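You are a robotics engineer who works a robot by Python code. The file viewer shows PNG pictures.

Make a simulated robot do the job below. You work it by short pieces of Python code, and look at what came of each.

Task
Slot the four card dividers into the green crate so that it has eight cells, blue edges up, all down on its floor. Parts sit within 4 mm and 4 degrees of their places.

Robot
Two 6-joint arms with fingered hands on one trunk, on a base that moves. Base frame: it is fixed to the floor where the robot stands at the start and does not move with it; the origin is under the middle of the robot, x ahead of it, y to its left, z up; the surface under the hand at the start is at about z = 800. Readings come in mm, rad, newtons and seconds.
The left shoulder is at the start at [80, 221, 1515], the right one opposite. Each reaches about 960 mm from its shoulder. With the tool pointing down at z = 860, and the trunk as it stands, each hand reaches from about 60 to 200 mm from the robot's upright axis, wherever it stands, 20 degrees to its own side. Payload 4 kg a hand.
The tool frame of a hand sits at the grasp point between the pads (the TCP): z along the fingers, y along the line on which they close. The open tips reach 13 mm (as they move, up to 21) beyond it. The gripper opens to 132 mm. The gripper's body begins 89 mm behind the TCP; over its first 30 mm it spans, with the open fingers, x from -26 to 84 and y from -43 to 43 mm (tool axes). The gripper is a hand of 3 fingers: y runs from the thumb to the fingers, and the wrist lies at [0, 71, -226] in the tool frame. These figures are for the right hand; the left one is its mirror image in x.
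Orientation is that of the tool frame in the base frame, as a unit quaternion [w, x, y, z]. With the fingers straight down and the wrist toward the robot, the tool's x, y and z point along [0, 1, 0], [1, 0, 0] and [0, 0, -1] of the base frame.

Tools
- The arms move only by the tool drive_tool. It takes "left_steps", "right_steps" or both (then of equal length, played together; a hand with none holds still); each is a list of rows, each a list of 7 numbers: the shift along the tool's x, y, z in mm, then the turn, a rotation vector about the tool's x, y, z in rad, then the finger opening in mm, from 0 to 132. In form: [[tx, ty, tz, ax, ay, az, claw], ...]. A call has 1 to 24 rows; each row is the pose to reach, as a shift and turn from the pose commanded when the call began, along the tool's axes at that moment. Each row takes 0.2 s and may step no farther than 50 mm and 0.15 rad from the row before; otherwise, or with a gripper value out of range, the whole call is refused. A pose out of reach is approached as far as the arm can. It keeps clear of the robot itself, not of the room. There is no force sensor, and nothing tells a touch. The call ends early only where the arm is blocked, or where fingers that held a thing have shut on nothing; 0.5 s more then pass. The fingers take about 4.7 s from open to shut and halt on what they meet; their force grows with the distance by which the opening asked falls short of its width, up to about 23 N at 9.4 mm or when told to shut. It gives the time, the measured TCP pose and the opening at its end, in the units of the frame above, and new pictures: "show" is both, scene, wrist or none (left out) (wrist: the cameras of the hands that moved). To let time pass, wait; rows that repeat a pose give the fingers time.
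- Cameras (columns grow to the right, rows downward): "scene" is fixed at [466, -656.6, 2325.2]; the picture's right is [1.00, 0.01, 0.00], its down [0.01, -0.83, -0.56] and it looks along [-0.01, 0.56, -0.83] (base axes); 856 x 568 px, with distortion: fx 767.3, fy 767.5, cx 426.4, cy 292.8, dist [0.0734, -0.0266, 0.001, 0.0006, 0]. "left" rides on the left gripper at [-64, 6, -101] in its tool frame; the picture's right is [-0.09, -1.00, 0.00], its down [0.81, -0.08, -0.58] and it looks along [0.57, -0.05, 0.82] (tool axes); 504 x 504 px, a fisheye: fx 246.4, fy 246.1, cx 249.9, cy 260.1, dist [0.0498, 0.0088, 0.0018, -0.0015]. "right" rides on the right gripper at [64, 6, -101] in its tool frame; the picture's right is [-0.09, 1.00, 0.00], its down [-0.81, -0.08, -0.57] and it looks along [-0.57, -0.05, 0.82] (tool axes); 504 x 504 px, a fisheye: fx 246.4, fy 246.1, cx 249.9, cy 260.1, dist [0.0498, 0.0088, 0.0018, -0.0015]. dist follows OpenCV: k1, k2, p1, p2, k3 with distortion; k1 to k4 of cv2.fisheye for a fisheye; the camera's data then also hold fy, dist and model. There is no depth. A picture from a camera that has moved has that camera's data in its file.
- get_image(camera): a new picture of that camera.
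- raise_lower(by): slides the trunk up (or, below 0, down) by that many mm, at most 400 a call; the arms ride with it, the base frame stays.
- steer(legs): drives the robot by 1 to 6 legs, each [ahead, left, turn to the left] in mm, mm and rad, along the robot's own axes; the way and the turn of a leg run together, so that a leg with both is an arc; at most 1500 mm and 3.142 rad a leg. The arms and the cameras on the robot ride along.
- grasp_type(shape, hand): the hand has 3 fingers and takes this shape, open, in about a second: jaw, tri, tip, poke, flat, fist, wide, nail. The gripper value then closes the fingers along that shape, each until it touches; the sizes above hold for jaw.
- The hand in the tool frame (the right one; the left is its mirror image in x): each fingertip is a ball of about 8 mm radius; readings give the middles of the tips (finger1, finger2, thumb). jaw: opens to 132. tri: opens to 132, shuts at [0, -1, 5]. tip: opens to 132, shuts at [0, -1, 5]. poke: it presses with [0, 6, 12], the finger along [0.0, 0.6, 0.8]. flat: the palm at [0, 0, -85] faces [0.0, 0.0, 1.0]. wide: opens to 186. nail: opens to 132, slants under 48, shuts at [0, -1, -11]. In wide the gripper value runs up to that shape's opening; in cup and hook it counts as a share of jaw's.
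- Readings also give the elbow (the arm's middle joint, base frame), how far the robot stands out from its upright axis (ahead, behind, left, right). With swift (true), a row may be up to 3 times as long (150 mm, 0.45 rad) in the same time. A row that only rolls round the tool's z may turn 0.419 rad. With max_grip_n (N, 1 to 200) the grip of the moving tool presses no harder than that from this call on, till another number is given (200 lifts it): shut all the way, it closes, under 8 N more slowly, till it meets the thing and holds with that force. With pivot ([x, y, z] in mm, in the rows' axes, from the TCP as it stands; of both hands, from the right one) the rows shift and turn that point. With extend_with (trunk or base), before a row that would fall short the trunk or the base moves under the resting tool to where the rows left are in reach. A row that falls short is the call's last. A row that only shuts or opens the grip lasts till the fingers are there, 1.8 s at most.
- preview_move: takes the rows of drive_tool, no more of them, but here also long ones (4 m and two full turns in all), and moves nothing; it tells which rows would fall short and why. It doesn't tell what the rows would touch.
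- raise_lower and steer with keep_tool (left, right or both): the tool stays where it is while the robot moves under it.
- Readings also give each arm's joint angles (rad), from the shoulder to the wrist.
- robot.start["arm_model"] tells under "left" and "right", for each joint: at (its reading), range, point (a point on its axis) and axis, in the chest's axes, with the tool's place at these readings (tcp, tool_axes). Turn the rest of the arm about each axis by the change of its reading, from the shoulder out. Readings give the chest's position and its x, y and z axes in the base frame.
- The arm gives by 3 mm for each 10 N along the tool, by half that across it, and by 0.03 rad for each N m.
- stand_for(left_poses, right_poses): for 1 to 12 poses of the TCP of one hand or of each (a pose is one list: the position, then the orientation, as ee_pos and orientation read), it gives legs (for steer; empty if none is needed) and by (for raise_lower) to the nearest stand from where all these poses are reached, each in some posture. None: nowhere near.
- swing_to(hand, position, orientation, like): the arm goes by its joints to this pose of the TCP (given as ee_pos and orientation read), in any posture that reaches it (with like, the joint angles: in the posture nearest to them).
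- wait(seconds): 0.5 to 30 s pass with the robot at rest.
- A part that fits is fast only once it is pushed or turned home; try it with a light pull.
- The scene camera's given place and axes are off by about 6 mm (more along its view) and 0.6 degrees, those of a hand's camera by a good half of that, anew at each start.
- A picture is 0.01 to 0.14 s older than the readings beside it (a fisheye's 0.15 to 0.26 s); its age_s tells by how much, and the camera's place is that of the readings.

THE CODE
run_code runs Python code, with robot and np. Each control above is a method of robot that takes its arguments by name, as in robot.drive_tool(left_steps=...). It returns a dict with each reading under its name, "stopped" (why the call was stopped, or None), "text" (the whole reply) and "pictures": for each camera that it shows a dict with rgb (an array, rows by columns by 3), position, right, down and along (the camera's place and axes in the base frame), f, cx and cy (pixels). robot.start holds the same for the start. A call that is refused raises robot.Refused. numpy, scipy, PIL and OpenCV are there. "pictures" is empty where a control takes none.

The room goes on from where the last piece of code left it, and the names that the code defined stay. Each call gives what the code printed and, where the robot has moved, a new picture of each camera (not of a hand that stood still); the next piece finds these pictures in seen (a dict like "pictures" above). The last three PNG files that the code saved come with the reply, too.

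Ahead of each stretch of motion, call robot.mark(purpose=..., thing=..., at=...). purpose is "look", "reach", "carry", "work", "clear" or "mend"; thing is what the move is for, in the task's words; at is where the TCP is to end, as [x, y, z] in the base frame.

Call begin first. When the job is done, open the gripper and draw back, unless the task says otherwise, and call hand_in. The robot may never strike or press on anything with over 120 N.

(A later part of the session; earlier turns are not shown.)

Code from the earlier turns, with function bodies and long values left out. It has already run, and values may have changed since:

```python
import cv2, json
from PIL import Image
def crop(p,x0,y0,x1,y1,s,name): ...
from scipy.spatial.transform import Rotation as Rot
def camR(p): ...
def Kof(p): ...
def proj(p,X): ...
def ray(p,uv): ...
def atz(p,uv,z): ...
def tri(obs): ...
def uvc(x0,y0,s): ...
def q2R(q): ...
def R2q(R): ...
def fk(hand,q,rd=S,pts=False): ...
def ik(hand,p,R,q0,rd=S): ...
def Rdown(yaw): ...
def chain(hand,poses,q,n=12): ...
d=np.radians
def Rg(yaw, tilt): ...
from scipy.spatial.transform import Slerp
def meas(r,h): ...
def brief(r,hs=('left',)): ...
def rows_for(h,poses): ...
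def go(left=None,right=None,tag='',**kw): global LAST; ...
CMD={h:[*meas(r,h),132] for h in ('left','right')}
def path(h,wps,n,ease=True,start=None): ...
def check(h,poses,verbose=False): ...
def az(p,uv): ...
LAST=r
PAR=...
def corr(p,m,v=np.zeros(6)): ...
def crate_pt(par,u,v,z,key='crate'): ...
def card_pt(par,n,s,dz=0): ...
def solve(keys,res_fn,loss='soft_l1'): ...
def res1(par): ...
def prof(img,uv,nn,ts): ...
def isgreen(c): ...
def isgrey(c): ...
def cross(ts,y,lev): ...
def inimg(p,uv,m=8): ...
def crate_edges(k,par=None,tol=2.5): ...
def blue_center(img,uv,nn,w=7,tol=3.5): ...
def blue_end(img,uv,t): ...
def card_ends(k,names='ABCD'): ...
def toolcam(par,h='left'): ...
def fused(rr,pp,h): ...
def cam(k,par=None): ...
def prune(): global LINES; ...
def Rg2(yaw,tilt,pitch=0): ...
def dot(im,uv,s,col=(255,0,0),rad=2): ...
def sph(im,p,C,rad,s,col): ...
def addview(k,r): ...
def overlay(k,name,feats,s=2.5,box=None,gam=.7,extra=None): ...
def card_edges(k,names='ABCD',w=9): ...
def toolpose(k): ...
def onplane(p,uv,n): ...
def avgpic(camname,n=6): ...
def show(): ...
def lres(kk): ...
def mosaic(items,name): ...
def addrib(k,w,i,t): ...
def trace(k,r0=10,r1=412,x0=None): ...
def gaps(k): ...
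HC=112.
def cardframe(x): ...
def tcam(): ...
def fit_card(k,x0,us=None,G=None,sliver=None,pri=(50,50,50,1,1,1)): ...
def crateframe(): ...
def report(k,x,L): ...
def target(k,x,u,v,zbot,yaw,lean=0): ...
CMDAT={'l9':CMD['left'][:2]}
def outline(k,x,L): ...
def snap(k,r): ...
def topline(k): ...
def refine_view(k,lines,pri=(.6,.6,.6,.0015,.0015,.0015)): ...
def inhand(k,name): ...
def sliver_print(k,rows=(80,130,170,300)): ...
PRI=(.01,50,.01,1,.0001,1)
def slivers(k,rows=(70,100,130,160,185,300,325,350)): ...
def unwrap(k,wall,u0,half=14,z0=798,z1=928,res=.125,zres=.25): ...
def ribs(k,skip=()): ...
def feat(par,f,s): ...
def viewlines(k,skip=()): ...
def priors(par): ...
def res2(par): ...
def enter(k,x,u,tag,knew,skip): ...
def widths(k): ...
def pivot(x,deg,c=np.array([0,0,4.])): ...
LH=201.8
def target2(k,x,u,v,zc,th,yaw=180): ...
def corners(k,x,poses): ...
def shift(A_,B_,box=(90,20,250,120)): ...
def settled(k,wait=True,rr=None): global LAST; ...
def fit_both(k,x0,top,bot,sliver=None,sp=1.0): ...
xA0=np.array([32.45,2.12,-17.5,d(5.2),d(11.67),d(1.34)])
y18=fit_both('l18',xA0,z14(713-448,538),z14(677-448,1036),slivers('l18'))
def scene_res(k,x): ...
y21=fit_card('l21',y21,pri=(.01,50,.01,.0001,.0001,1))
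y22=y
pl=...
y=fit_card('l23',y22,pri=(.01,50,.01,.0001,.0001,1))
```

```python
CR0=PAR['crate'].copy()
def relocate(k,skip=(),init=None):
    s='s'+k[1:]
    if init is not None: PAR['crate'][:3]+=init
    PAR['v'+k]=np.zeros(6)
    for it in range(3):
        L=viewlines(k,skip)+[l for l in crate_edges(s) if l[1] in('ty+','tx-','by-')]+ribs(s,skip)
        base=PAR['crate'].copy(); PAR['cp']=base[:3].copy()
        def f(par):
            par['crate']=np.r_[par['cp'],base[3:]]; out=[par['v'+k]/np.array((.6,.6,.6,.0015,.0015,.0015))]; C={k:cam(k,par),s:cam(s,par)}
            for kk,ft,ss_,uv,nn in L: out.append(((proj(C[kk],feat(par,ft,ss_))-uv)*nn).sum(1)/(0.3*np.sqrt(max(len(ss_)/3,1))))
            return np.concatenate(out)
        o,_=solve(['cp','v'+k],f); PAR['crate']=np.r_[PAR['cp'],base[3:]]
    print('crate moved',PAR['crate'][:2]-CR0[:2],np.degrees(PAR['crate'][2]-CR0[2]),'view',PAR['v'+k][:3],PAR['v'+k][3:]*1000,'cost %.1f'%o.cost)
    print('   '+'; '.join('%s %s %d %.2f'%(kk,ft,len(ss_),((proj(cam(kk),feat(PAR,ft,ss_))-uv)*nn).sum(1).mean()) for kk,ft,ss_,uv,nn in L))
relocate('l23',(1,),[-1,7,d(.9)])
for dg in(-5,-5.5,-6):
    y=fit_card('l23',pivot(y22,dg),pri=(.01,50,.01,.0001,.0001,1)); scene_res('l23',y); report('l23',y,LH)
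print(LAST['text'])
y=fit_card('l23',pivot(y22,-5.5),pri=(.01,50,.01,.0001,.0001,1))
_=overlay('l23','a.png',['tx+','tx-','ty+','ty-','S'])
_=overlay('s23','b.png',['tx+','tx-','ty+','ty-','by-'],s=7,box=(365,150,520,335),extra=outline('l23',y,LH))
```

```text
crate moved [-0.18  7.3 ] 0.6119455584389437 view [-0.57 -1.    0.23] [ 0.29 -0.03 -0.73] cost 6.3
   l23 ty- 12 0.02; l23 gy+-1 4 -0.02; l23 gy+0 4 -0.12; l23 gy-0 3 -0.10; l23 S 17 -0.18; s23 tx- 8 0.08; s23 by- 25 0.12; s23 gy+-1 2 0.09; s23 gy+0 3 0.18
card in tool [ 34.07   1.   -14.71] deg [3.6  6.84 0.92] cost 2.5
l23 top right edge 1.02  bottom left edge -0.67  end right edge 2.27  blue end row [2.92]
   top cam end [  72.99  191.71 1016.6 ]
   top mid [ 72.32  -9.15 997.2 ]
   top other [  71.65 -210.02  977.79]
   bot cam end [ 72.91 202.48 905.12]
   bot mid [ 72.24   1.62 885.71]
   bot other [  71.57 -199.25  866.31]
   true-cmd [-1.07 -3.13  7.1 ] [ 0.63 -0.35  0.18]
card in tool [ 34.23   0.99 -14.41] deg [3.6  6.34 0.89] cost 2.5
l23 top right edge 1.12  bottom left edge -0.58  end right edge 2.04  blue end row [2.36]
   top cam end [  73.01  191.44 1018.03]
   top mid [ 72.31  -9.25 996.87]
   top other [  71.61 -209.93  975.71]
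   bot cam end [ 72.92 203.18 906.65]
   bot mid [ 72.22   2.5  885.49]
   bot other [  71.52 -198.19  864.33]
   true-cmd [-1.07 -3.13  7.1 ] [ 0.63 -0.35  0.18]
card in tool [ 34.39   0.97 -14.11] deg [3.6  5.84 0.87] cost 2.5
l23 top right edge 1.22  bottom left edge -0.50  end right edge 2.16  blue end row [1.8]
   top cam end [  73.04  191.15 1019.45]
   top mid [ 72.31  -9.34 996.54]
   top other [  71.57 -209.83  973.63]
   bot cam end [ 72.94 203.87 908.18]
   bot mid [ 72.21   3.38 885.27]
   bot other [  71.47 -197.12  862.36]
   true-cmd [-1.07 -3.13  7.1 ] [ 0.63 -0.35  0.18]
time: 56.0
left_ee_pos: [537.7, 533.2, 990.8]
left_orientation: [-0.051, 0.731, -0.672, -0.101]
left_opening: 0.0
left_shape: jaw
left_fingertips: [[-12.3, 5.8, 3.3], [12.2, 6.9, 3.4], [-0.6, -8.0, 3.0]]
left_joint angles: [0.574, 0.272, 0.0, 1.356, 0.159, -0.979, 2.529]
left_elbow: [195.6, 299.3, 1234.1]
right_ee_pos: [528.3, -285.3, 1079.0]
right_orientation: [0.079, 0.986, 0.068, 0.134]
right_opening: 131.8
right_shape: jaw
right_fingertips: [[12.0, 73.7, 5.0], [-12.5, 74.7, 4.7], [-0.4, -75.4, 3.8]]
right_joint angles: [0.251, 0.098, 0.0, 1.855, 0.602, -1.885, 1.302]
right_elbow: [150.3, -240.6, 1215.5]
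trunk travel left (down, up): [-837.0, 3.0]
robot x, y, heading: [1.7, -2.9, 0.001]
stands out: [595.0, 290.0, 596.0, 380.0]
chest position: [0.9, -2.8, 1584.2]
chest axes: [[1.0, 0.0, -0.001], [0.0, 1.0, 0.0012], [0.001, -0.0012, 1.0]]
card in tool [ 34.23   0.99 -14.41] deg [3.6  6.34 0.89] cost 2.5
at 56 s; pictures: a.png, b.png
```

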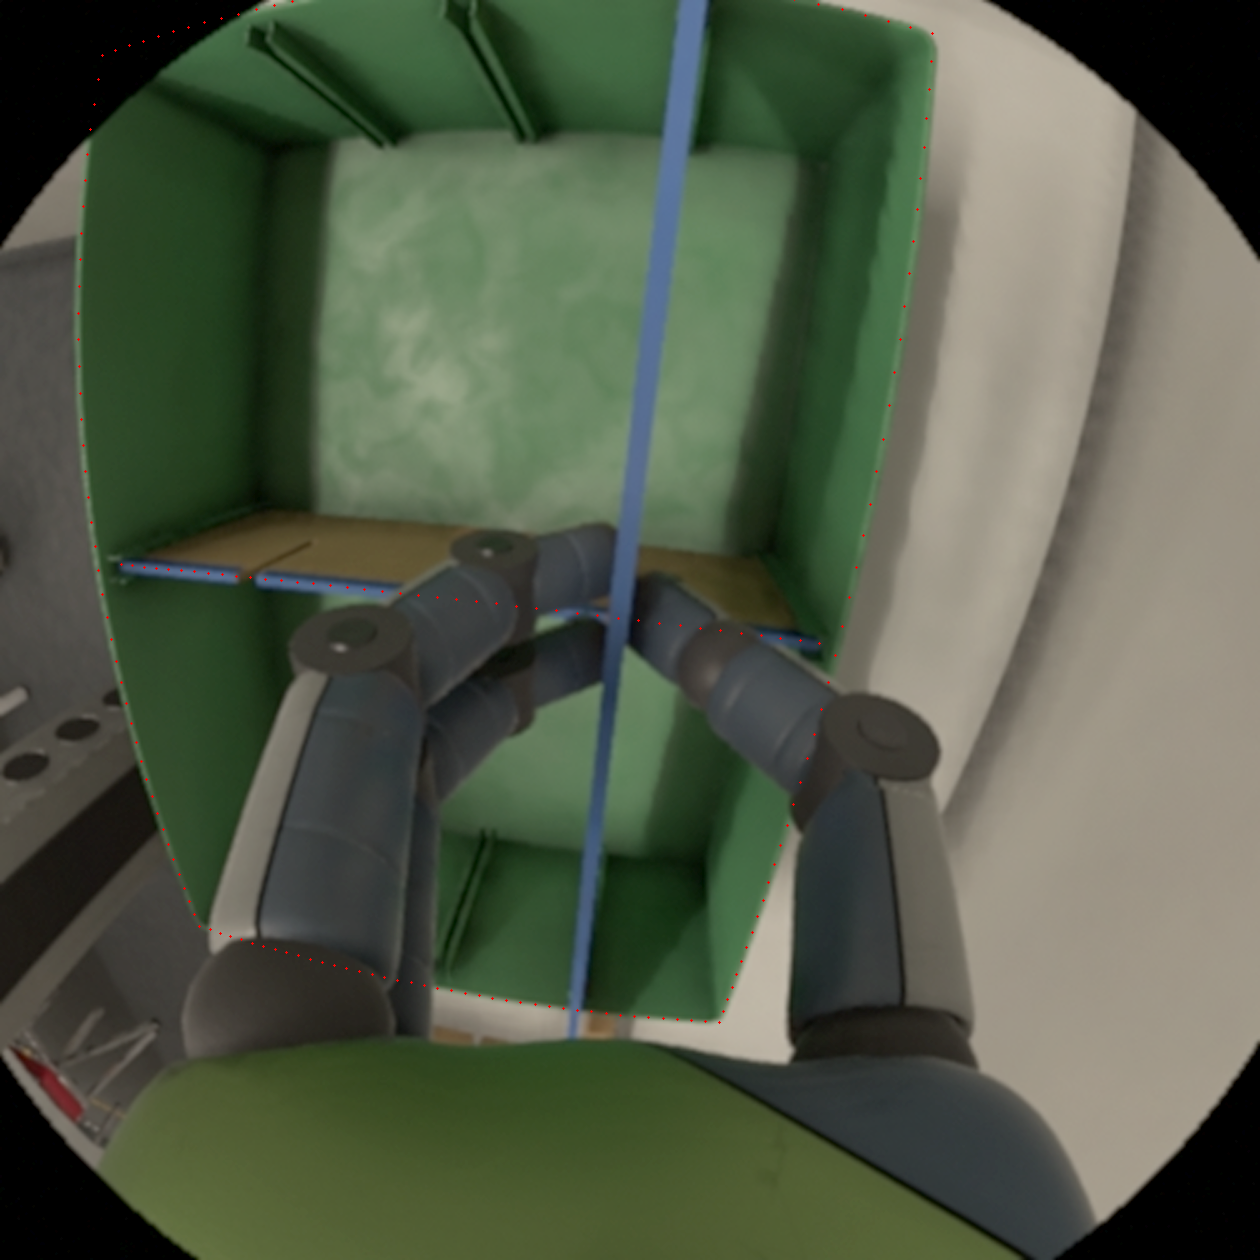

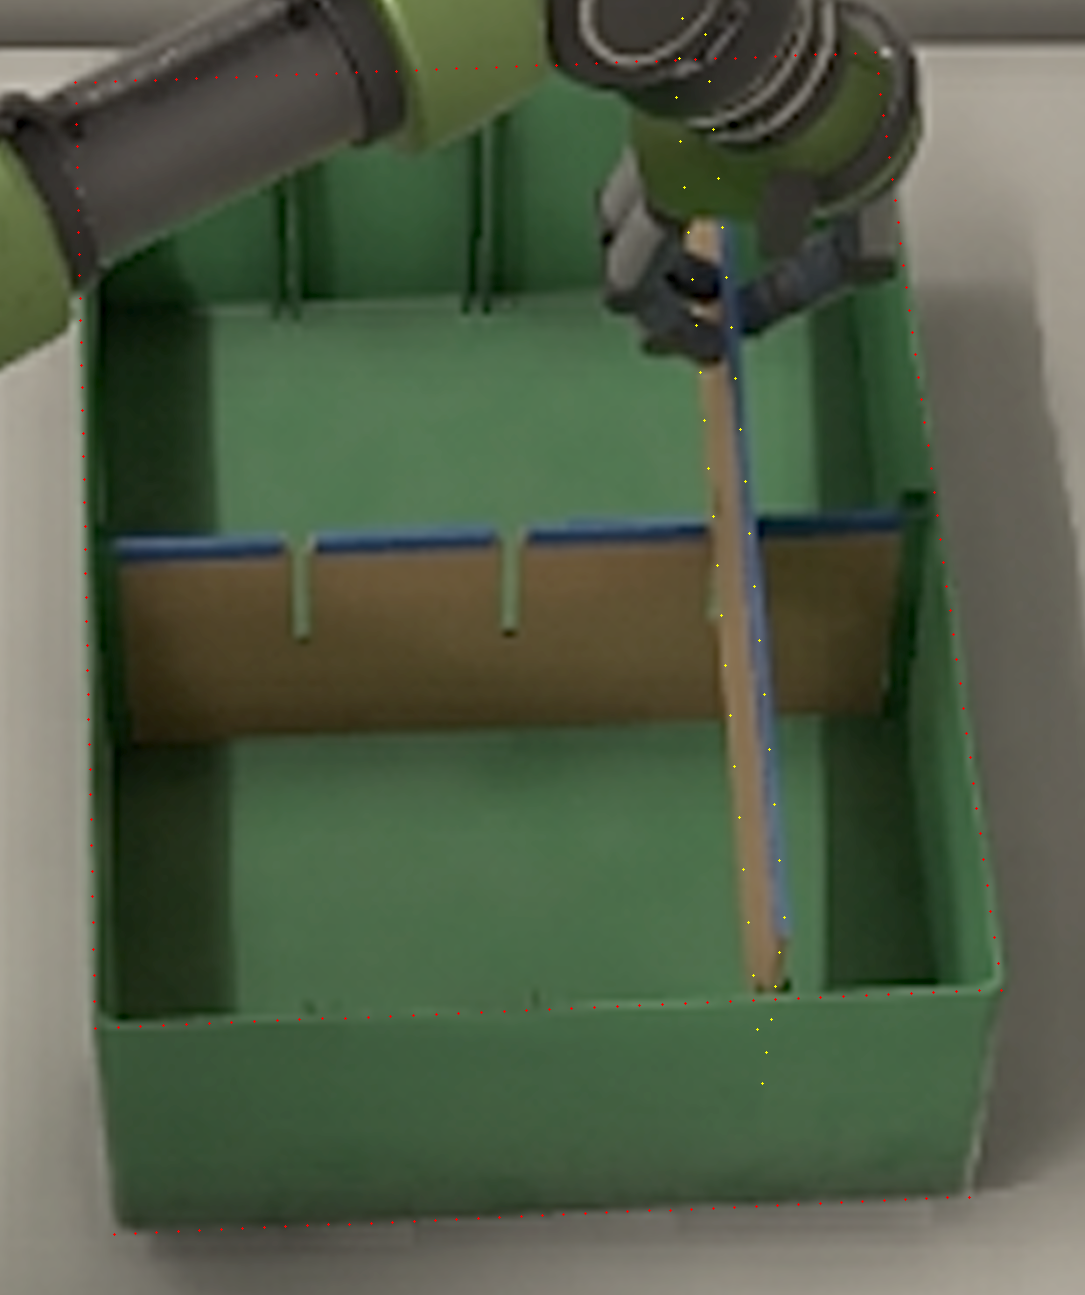

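```python
T=target2('l21',y22,71.9,0.6,859,0); p_,R_=CMD['left'][:2]; print(T[0],p_,np.degrees(Rot.from_matrix(T[1]@R_.T).as_rotvec()))
Rn=Rot.from_rotvec([0,0,d(.5)]).as_matrix()@R_
pl=[(np.array([538.0,yy,zz]),Rn,0) for yy,zz in((534.3,983.5),(532.3,983),(532.3,981),(533.3,977),(535,972),(536.7,967),(538.3,963),(539.3,961))]
robot.mark(purpose='mend',thing='first long card divider',at=[538,539,961])
r=go(left=pl[:4],tag='easeA')
if r['left_ee_pos'][2]-977<7: r=go(left=pl[4:],tag='easeA2')
settled('l24'); relocate('l24',(1,))
y=fit_card('l24',y22,pri=(.01,50,.01,.0001,.0001,1)); scene_res('l24',y); report('l24',y,LH)
_=overlay('l24','a.png',['tx+','tx-','ty+','ty-','S'])
_=overlay('s24','b.png',['tx+','tx-','ty+','ty-','by-'],s=7,box=(365,150,520,335),extra=outline('l24',y,LH))
```

```text
[538.14 544.38 960.5 ] [538.02 537.48 983.01] [ 0.02 -0.34  0.79]
t 57.4 stopped None chest [-0.2, -1.0, 1583.9]
left [537.5 535.3 989.1] err [-0.5  2.  12.1] rot err deg [ 1.1  -0.75  0.18] open 0.3 q [0.569, 0.271, 0.0, 1.353, 0.147, -0.962, 2.545]
crate moved [-0.42  7.67] 0.5553510072657084 view [0.04 0.07 0.52] [ 0.07  0.73 -0.76] cost 5.0
   l24 ty- 11 -0.05; l24 gy+-1 4 -0.02; l24 gy+0 4 -0.03; l24 gy-0 3 -0.08; l24 S 17 -0.02; s24 tx- 7 0.17; s24 by- 24 -0.06; s24 gy+-1 2 0.08; s24 gy+0 3 0.14
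card in tool [ 32.31   2.28 -17.61] deg [ 3.6  11.84  1.67] cost 2.3
l24 top right edge 0.33  bottom left edge -1.21  end right edge 1.43  blue end row [-2.01 -1.08  1.13]
   top cam end [  72.59  193.72 1001.99]
   top mid [ 72.27  -8.06 999.17]
   top other [  71.95 -209.84  996.34]
   bot cam end [ 73.44 195.29 890.  ]
   bot mid [ 73.12  -6.49 887.18]
   bot other [  72.81 -208.27  884.36]
   true-cmd [-0.48  1.49 12.  ] [ 0.98 -0.73  0.15]
at 58 s; pictures: scene, a.png, b.png
```

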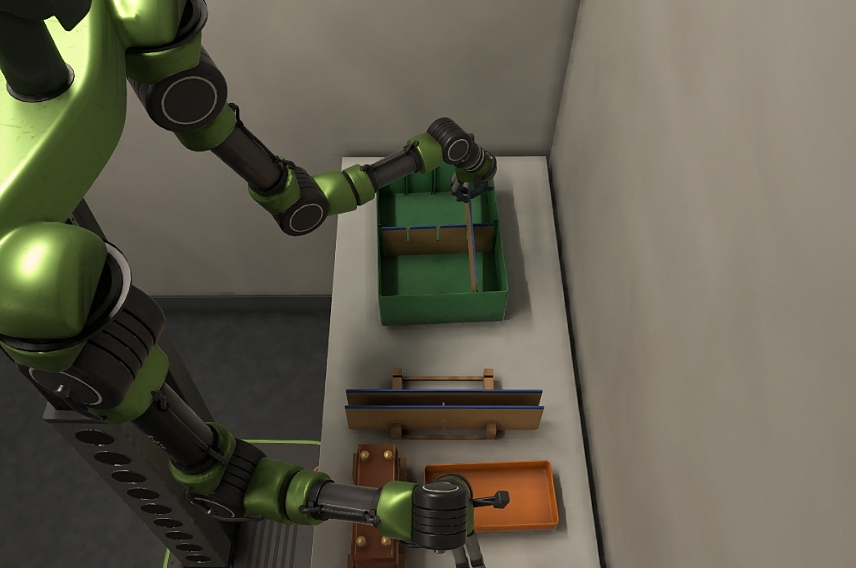

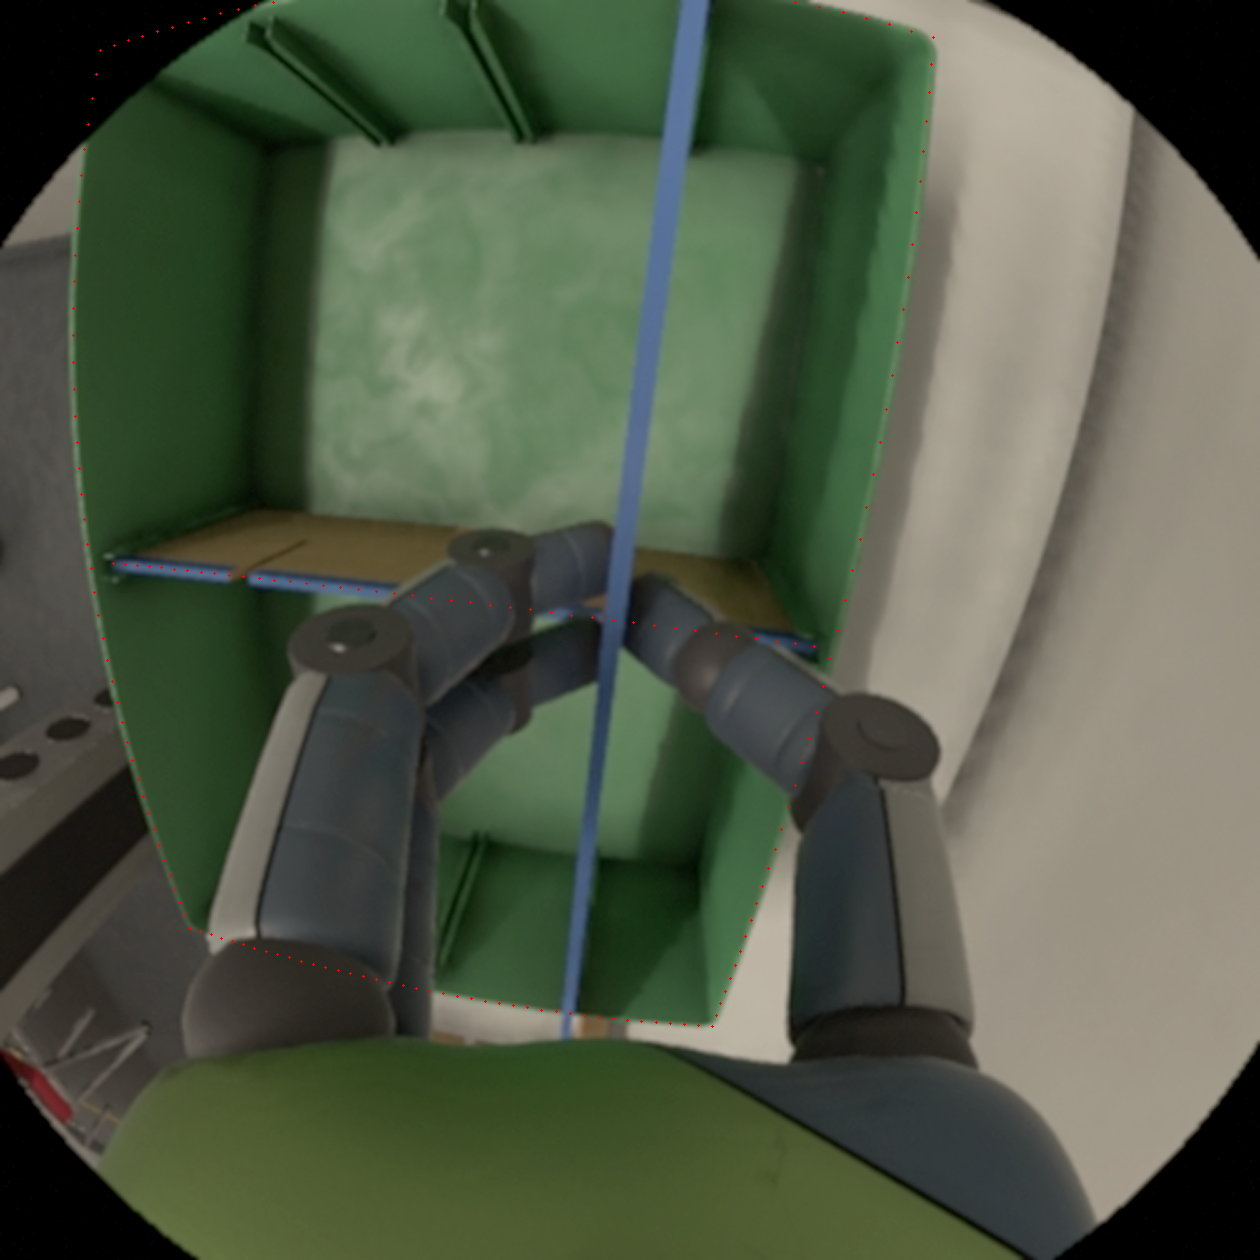

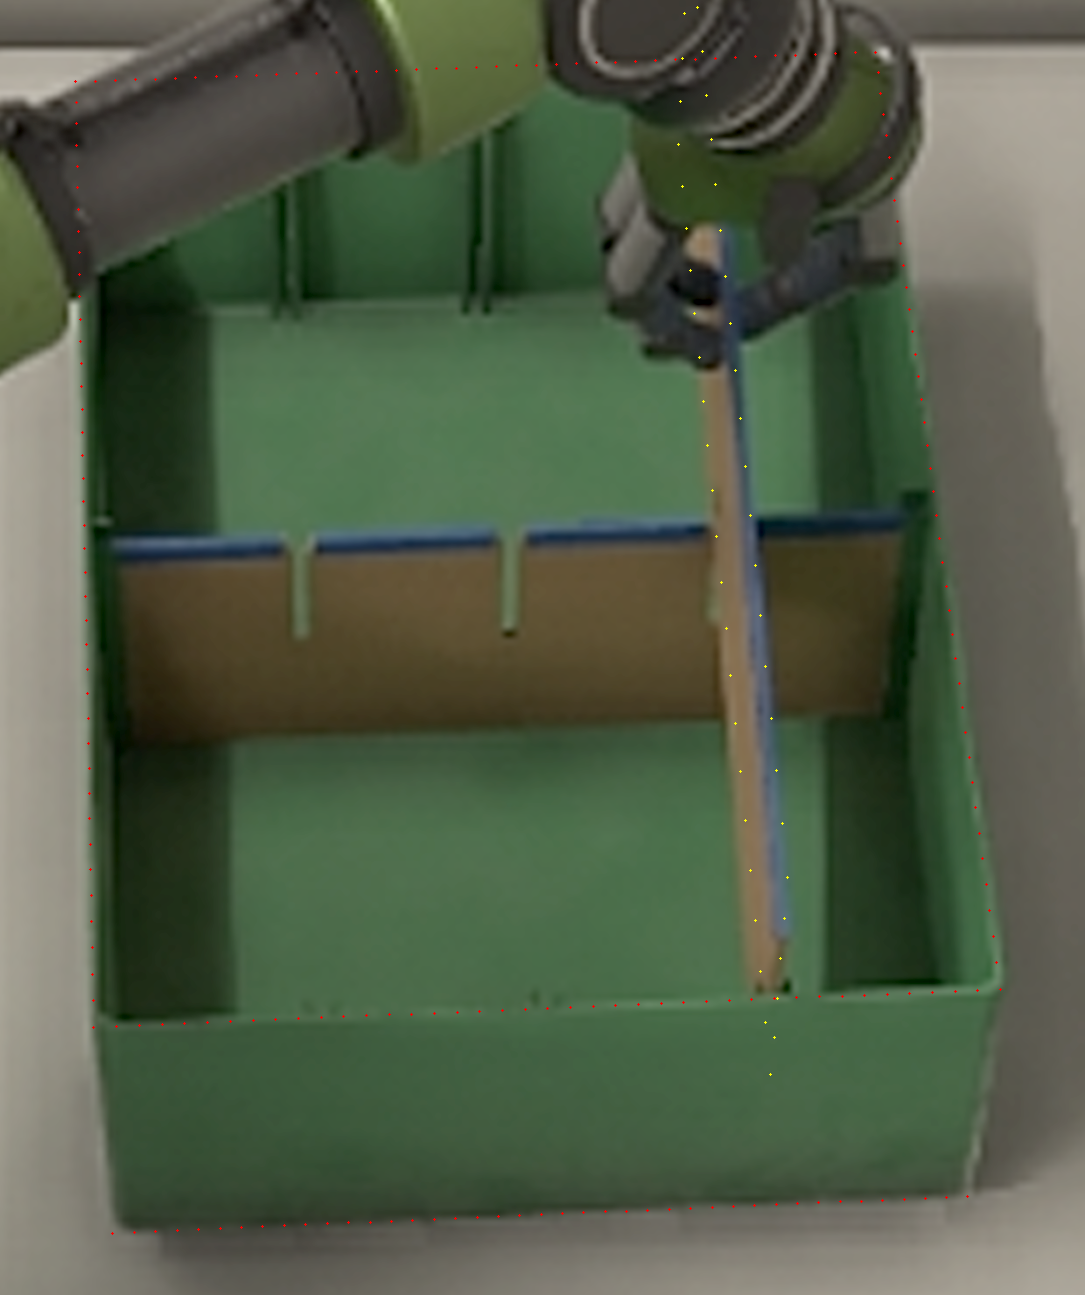

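```python
def face(k,n,s0,s1,z0,z1,side=1,res=.1):
    p=cam(k); c=PAR[n]; s=np.arange(s0,s1,res); z=np.arange(z1,z0,-res); S_,Z=np.meshgrid(s,z)
    X=np.stack([c[0]+np.cos(c[2])*S_,c[1]+np.sin(c[2])*S_+side*1.5,Z],-1); uv=proj(p,X.reshape(-1,3)).reshape(*Z.shape,2).astype(np.float32)
    im=cv2.remap(np.asarray(p['rgb'],np.float32),uv[...,0],uv[...,1],cv2.INTER_CUBIC); im=(255*(np.clip(im,0,255)/255)**.6).astype(np.uint8)
    for ss_ in np.arange(np.ceil(s0/5)*5,s1,5):
        for zz in np.arange(np.ceil(z0/5)*5,z1,5): cv2.circle(im,(int((ss_-s0)/res),int((z1-zz)/res)),2 if (ss_%100==0 or zz in(810,920)) else 1,(255,0,0) if (ss_%100==0 or zz in(810,920)) else (255,255,0),-1)
    cv2.putText(im,k+n,(3,14),0,.5,(255,255,255)); return im
row1=[face(k,n,180,212,797,827,sd_) for k,n,sd_ in(('l4','A',1),('l14','C',1),('l15','C',1),('r2','D',-1))]
row2=[face(k,n,-212,-180,797,827,sd_) for k,n,sd_ in(('l4','A',1),('l14','C',1),('l15','C',1),('r3','D',-1))]
row3=[face('l4','A',180,212,900,930),face('l4','A',-212,-180,900,930),face('r3','D',-16,16,797,827,-1),face('r3','D',-16,16,845,875,-1)]
Image.fromarray(np.vstack([np.hstack(r_) for r_ in(row1,row2,row3)])).save('a.png')
# crate inner faces from the floor line, in views before it slid
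CRn=PAR['crate'].copy(); PAR['crate']=CR0.copy()
def plan(k,u0,u1,v0,v1,z,res=.1):
    p=cam(k); U,V=np.meshgrid(np.arange(u0,u1,res),np.arange(v1,v0,-res)); uv=proj(p,crate_pt(PAR,U,V,z).reshape(-1,3)).reshape(*U.shape,2).astype(np.float32)
    im=cv2.remap(np.asarray(p['rgb'],np.float32),uv[...,0],uv[...,1],cv2.INTER_CUBIC); im=(255*(np.clip(im*1.4,0,255)/255)**.8).astype(np.uint8)
    for uu in np.arange(np.ceil(u0/5)*5,u1,5):
        for vv in np.arange(np.ceil(v0/5)*5,v1,5): cv2.circle(im,(int((uu-u0)/res),int((v1-vv)/res)),1,(255,0,0) if abs(vv)==200 or abs(uu)==140 else (255,255,0),-1)
    cv2.putText(im,'%s z%d'%(k,z),(3,14),0,.5,(255,255,255)); return im
r1_=[plan('l13',120,152,-15,15,915.5),plan('l13',120,152,-15,15,923),plan('l13',120,152,-75,-45,803),plan('l2',56,88,-215,-185,917)]
r2_=[plan('l22',-16,16,185,215,803),plan('l22',-16,16,185,215,917),plan('l22',-16,16,-215,-185,803),plan('l13',56,88,-215,-185,803)]
Image.fromarray(np.vstack([np.hstack(r1_),np.hstack(r2_)])).save('b.png'); PAR['crate']=CRn
_=overlay('l24','c.png',['ty+'],s=12,box=(250,0,310,75),gam=.6,extra=np.vstack([crate_pt(PAR,72+t,193.8,np.linspace(804,908,9)) for t in(-2,2,4)]+[crate_pt(PAR,72+t,np.array([194,198,202.5]),917) for t in(-5,5)]))
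```

```text
at 58 s; pictures: a.png, b.png, c.png
```

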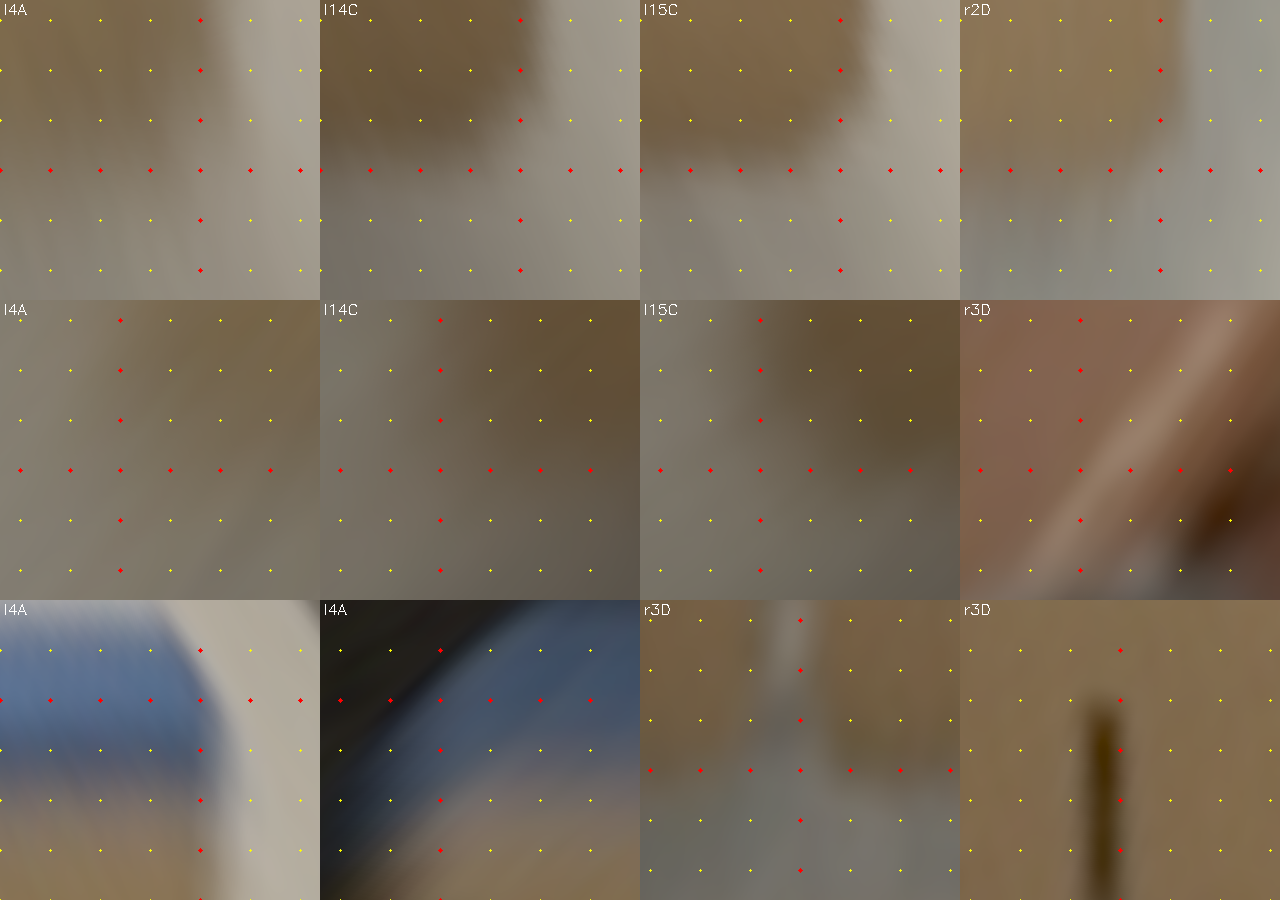

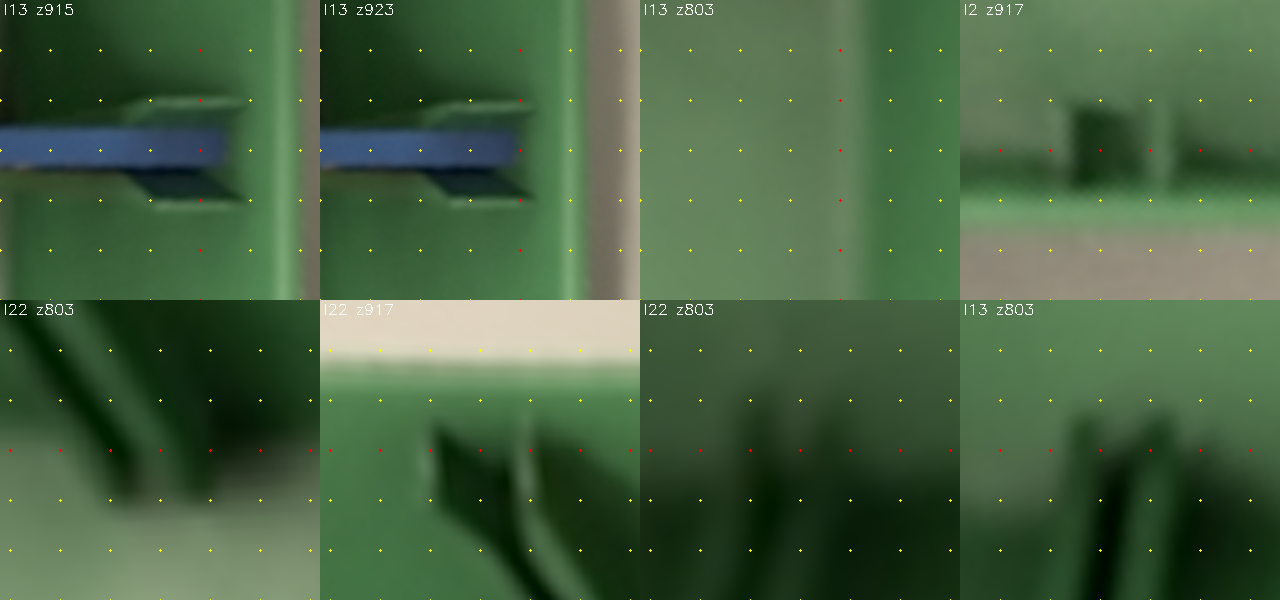

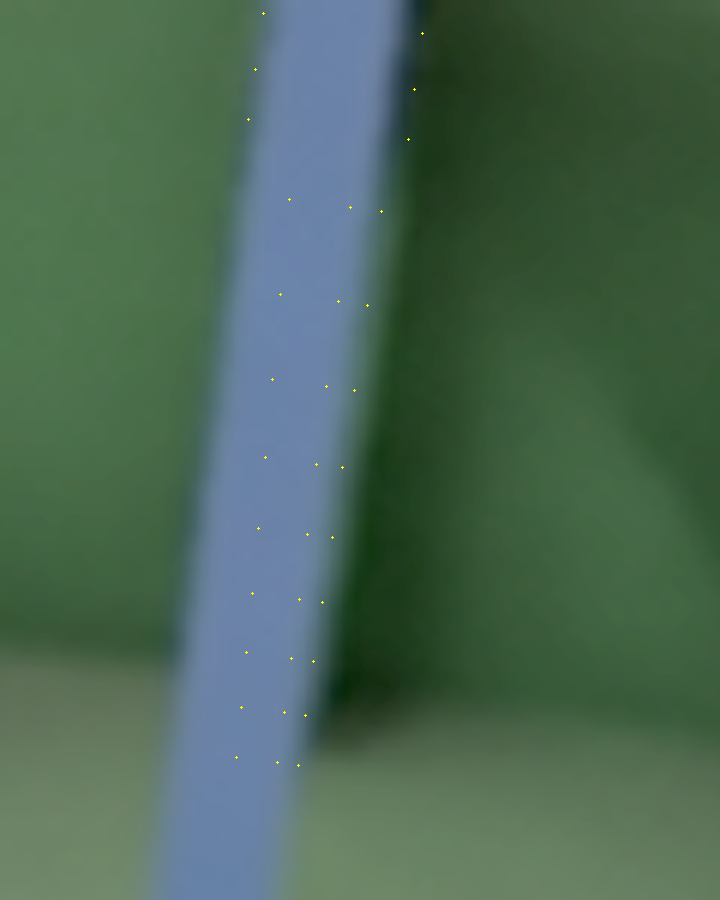

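```python
HC=110.
def target3(k,x,u,v,zc,th):
    """near edge (at rim level) at v-LH, near bottom corner at zc, far end lower by th degrees"""
    oc,Rcr=crateframe(); o_,R=cardframe(x); Rw=Rcr@Rdown(d(180))@Rot.from_rotvec([0,d(th),0]).as_matrix()
    h=float(np.clip(923-zc,7,HC)); ow=oc+Rcr@[u,v-LH,zc+h]-Rw@[LH,0,HC-h]
    Rt=Rw@R.T; pt=ow-Rt@o_; p0,R0=toolpose(k); pc,Rc_=CMDAT[k]
    return pt-(p0-pc),Rot.from_matrix(Rc_@R0.T@Rt).as_matrix(),0
T=target3('l21',y22,71.9,1.2,904,-2.5); p_,R_=CMD['left'][:2]; print(T[0]); sl=Slerp([0,1],Rot.from_matrix([R_,T[1]]))
pu=np.array([538.2,536,989.]); pl=[((p_+pu)/2,R_,0),(pu,R_,0)]+[(pu+(T[0]-pu)*s,sl(s).as_matrix(),0) for s in(.2,.45,.7,.9,1)]
robot.mark(purpose='mend',thing='first long card divider',at=[float(v) for v in T[0]])
r=go(left=pl,tag='freeA'); settled('l25'); relocate('l25',(1,))
slivers('l25'); y=fit_card('l25',y22,pri=(.01,50,.01,.0001,.0001,1)); scene_res('l25',y); report('l25',y,LH)
_=overlay('l25','a.png',['tx+','tx-','ty+','ty-','S'])
_=overlay('s25','b.png',['tx+','tx-','ty+','ty-','by-'],s=7,box=(365,150,520,335),extra=outline('l25',y,LH))
```

```text
[ 538.16  541.56 1013.77]
t 59.7 stopped None chest [4.1, 0.8, 1583.5]
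left [ 534.2  540.5 1016.3] err [-3.96 -1.06  2.53] rot err deg [-0.14 -0.04 -0.05] open 0.0 q [0.569, 0.264, 0.0, 1.44, 0.117, -1.037, 2.553]
crate moved [-0.35  7.82] 0.643373220126948 view [0.64 0.08 2.01] [-1.58  0.9  -0.16] cost 9.6
   l25 ty+ 27 -0.09; l25 ty- 12 0.03; l25 gy+-1 4 0.03; l25 gy+0 4 -0.08; l25 gy-0 4 -0.15; l25 S 15 -0.15; s25 tx- 6 0.15; s25 by- 23 -0.09; s25 gy+-1 3 -0.02; s25 gy+0 4 0.06
sliver [(70, 7.35), (100, 6.65), (130, 6.59), (160, 6.27), (185, 6.12), (300, 5.28), (325, 5.08), (350, 4.87)]
card in tool [ 32.31   3.18 -17.61] deg [ 3.6  11.84  1.95] cost 3.2
l25 top right edge 0.92  bottom left edge 0.59  end right edge 2.13  blue end row [4.87]
   top cam end [  71.88  198.94 1031.02]
   top mid [  70.39   -2.71 1023.41]
   top other [  68.9  -204.36 1015.8 ]
   bot cam end [ 71.82 203.09 921.1 ]
   bot mid [ 70.33   1.44 913.49]
   bot other [  68.84 -200.21  905.87]
   true-cmd [-2.07 -0.99  0.27] [-0.19  0.01 -0.04]
at 60 s; pictures: scene, left, a.png, b.png
```

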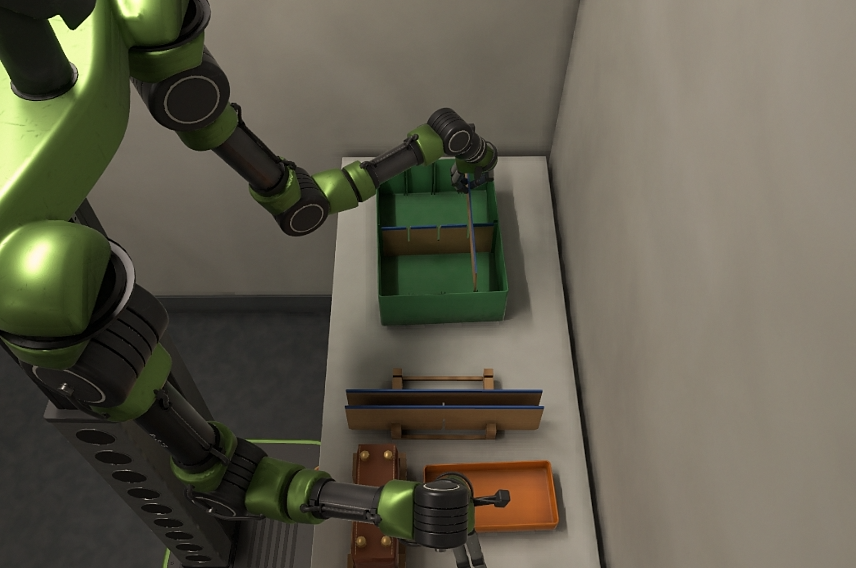

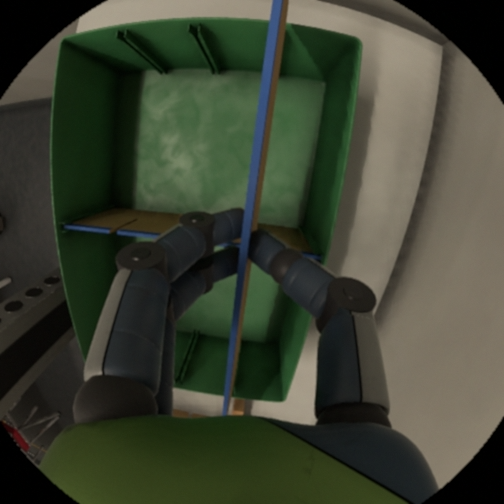

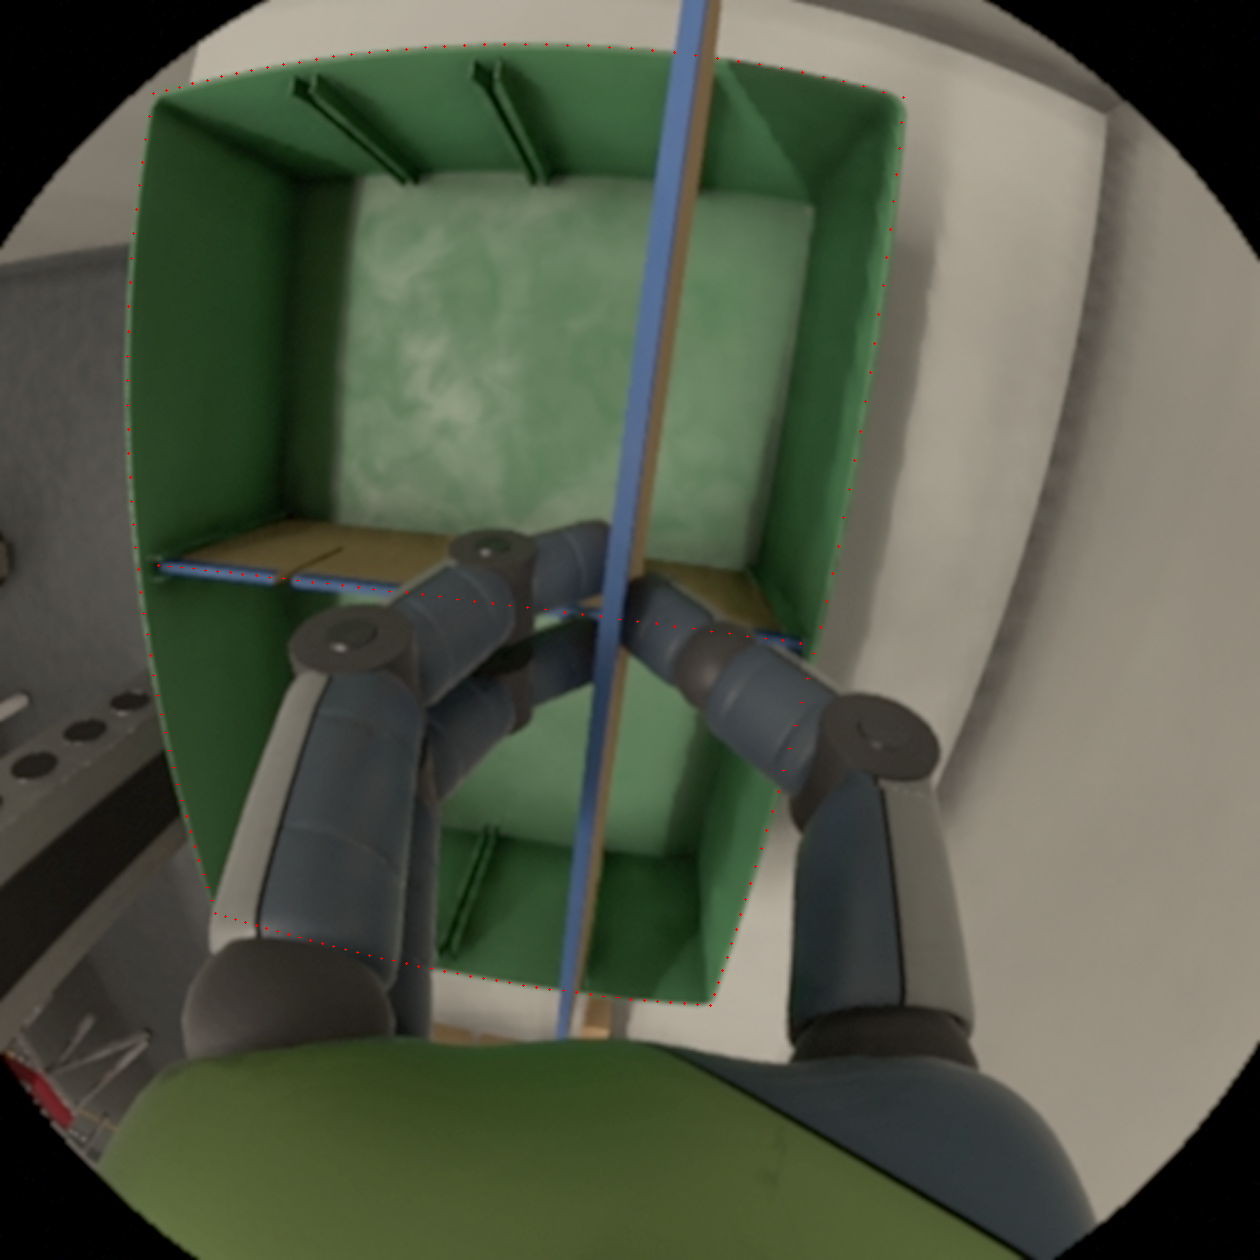

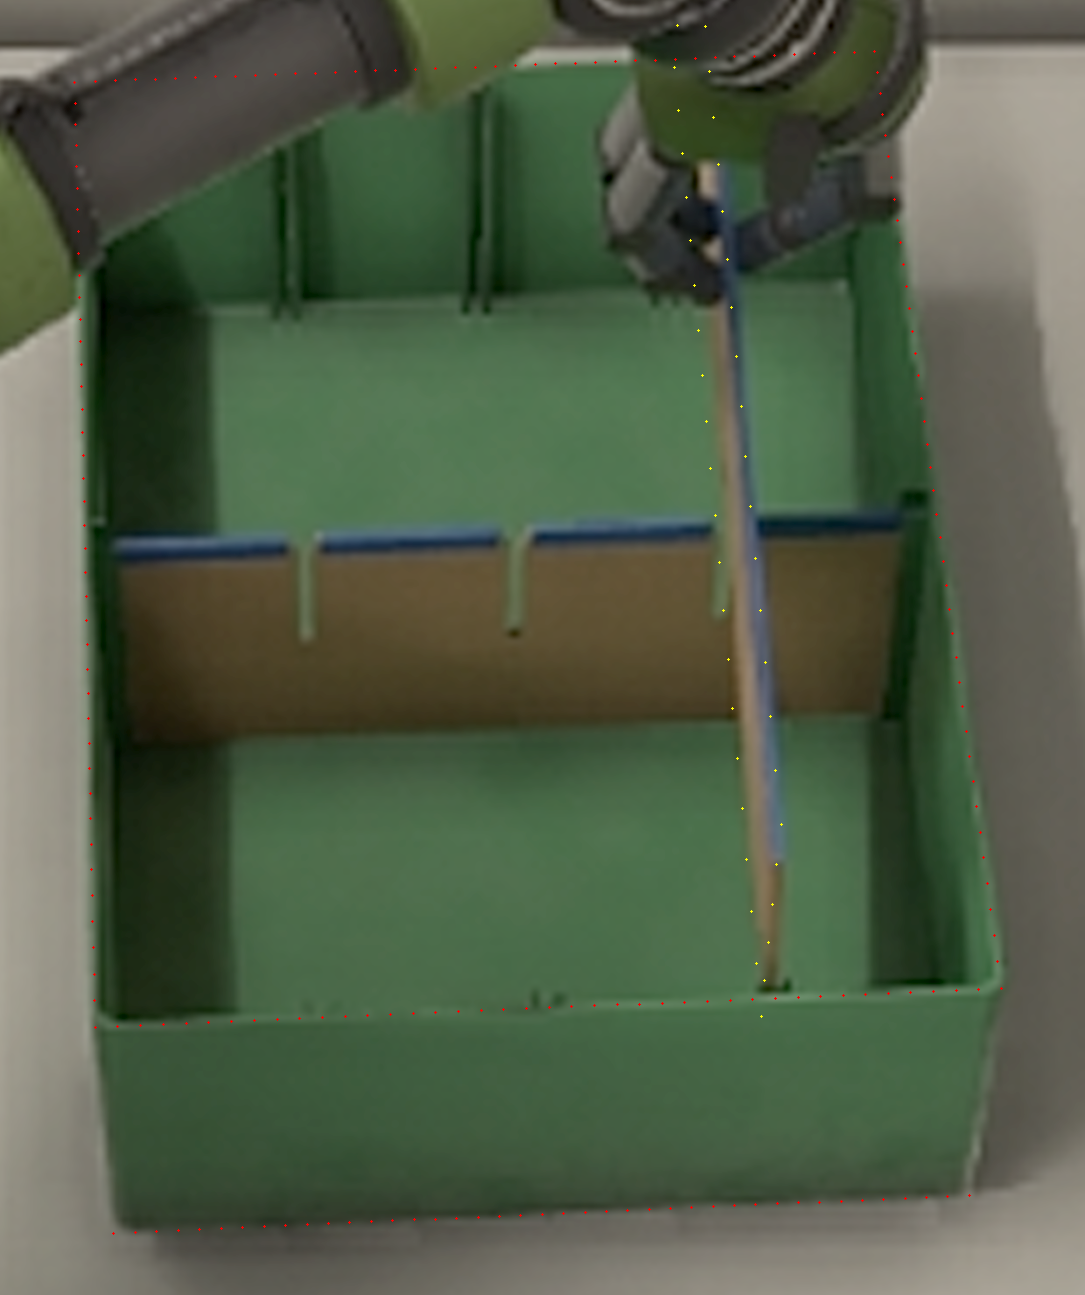

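```python
def blue_end_row(k,x):
    pt,Rt=toolpose(k); o_,R=cardframe(x); p=cam('s'+k[1:]); img=np.asarray(p['rgb'],float)
    u=proj(p,pt+Rt@(o_+R@[LH,0,0]))[0]; B=img[...,2]-img[...,0]; rows=np.arange(int(u[1])-16,int(u[1])+20); c0=int(round(u[0]))
    y=np.array([np.clip(B[r_,c0-5:c0+6]-2,0,None).sum() for r_ in rows]); i=np.where(y>.35*np.median(y[:5]))[0][-1]; u1=np.array([c0-5+np.average(np.arange(11),weights=np.clip(B[rows[i]-2,c0-5:c0+6]-2,0,None)+1e-6),rows[i]+.0])
    ts=np.arange(-5,5.01,.125); pr=prof(img,u1,np.array([0,1.]),ts); yy=pr[:,2]-pr[:,0]; t=cross(ts,yy,(yy[:12].mean()+yy[-12:].mean())/2)
    return u1[1]+t[0]-u[1]
def fit_pitch(k,x,ref=.35):
    y=x.copy(); tot=0
    for _ in range(4):
        e_=blue_end_row(k,y)-ref; y=pivot(y,-e_/1.35); tot+=-e_/1.35
    print(k,'pivot %.2f'%tot); return y
print([round(blue_end_row(k,x),2) for k,x in(('l17',xA0),('l21',y21),('l22',y22))])
y25=fit_pitch('l25',y22); y25=fit_card('l25',y25,sliver=slivers('l25'),pri=PRI); scene_res('l25',y25); report('l25',y25,LH)
for k in('l17','l21','l22','l23','l24','l25'):
    rw,w=widths(k); print(k,np.array([np.nanmean(w[(rw>=a_)&(rw<a_+25)]) for a_ in(70,100,130,160,290,320,350)]))
_=overlay('s25','c.png',['ty-'],s=16,box=(460,250,492,300),extra=np.vstack([outline('l25',y25,LH),crate_pt(PAR,np.array([67,77]),-194.5,917)]))
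_=overlay('l25','b.png',[],s=12,box=(205,335,265,415),gam=.5,extra=np.vstack([outline('l25',y25,LH)[21:],crate_pt(PAR,np.array([67,77]),-194.5,917),crate_pt(PAR,76,-194.5,np.linspace(804,905,7))]))
```

```text
[np.float64(0.37), np.float64(0.4), np.float64(0.02)]
l25 pivot -4.10
sliver [(70, 7.35), (100, 6.65), (130, 6.59), (160, 6.27), (185, 6.12), (300, 5.28), (325, 5.08), (350, 4.87)]
card in tool [ 33.77   3.14 -15.24] deg [5.93 7.74 1.8 ] cost 6.7
l25 top right edge 1.77  bottom left edge -0.54  end right edge 1.74  blue end row [0.21]
   top cam end [  72.18  197.04 1042.77]
   top mid [  70.3    -3.55 1020.76]
   top other [  68.41 -204.14  998.76]
   bot cam end [ 76.4  208.98 933.5 ]
   bot mid [ 74.51   8.4  911.49]
   bot other [  72.62 -192.19  889.49]
   true-cmd [-2.07 -0.99  0.27] [-0.19  0.01 -0.04]
l17 [9.42 9.16 9.13 8.93 6.79 6.78 6.2 ]
l21 [8.57 8.71 8.6  8.31 6.52 6.83 6.35]
l22 [8.65 8.8  8.73 8.32 6.51 6.8  6.46]
l23 [10.01  9.79  9.4   8.89  6.47  6.51  6.32]
l24 [10.09  9.8   9.49  9.02  6.39  6.46  6.34]
l25 [10.25  9.97  9.79  9.5   6.94  6.61  6.01]
at 60 s; pictures: c.png, b.png
```

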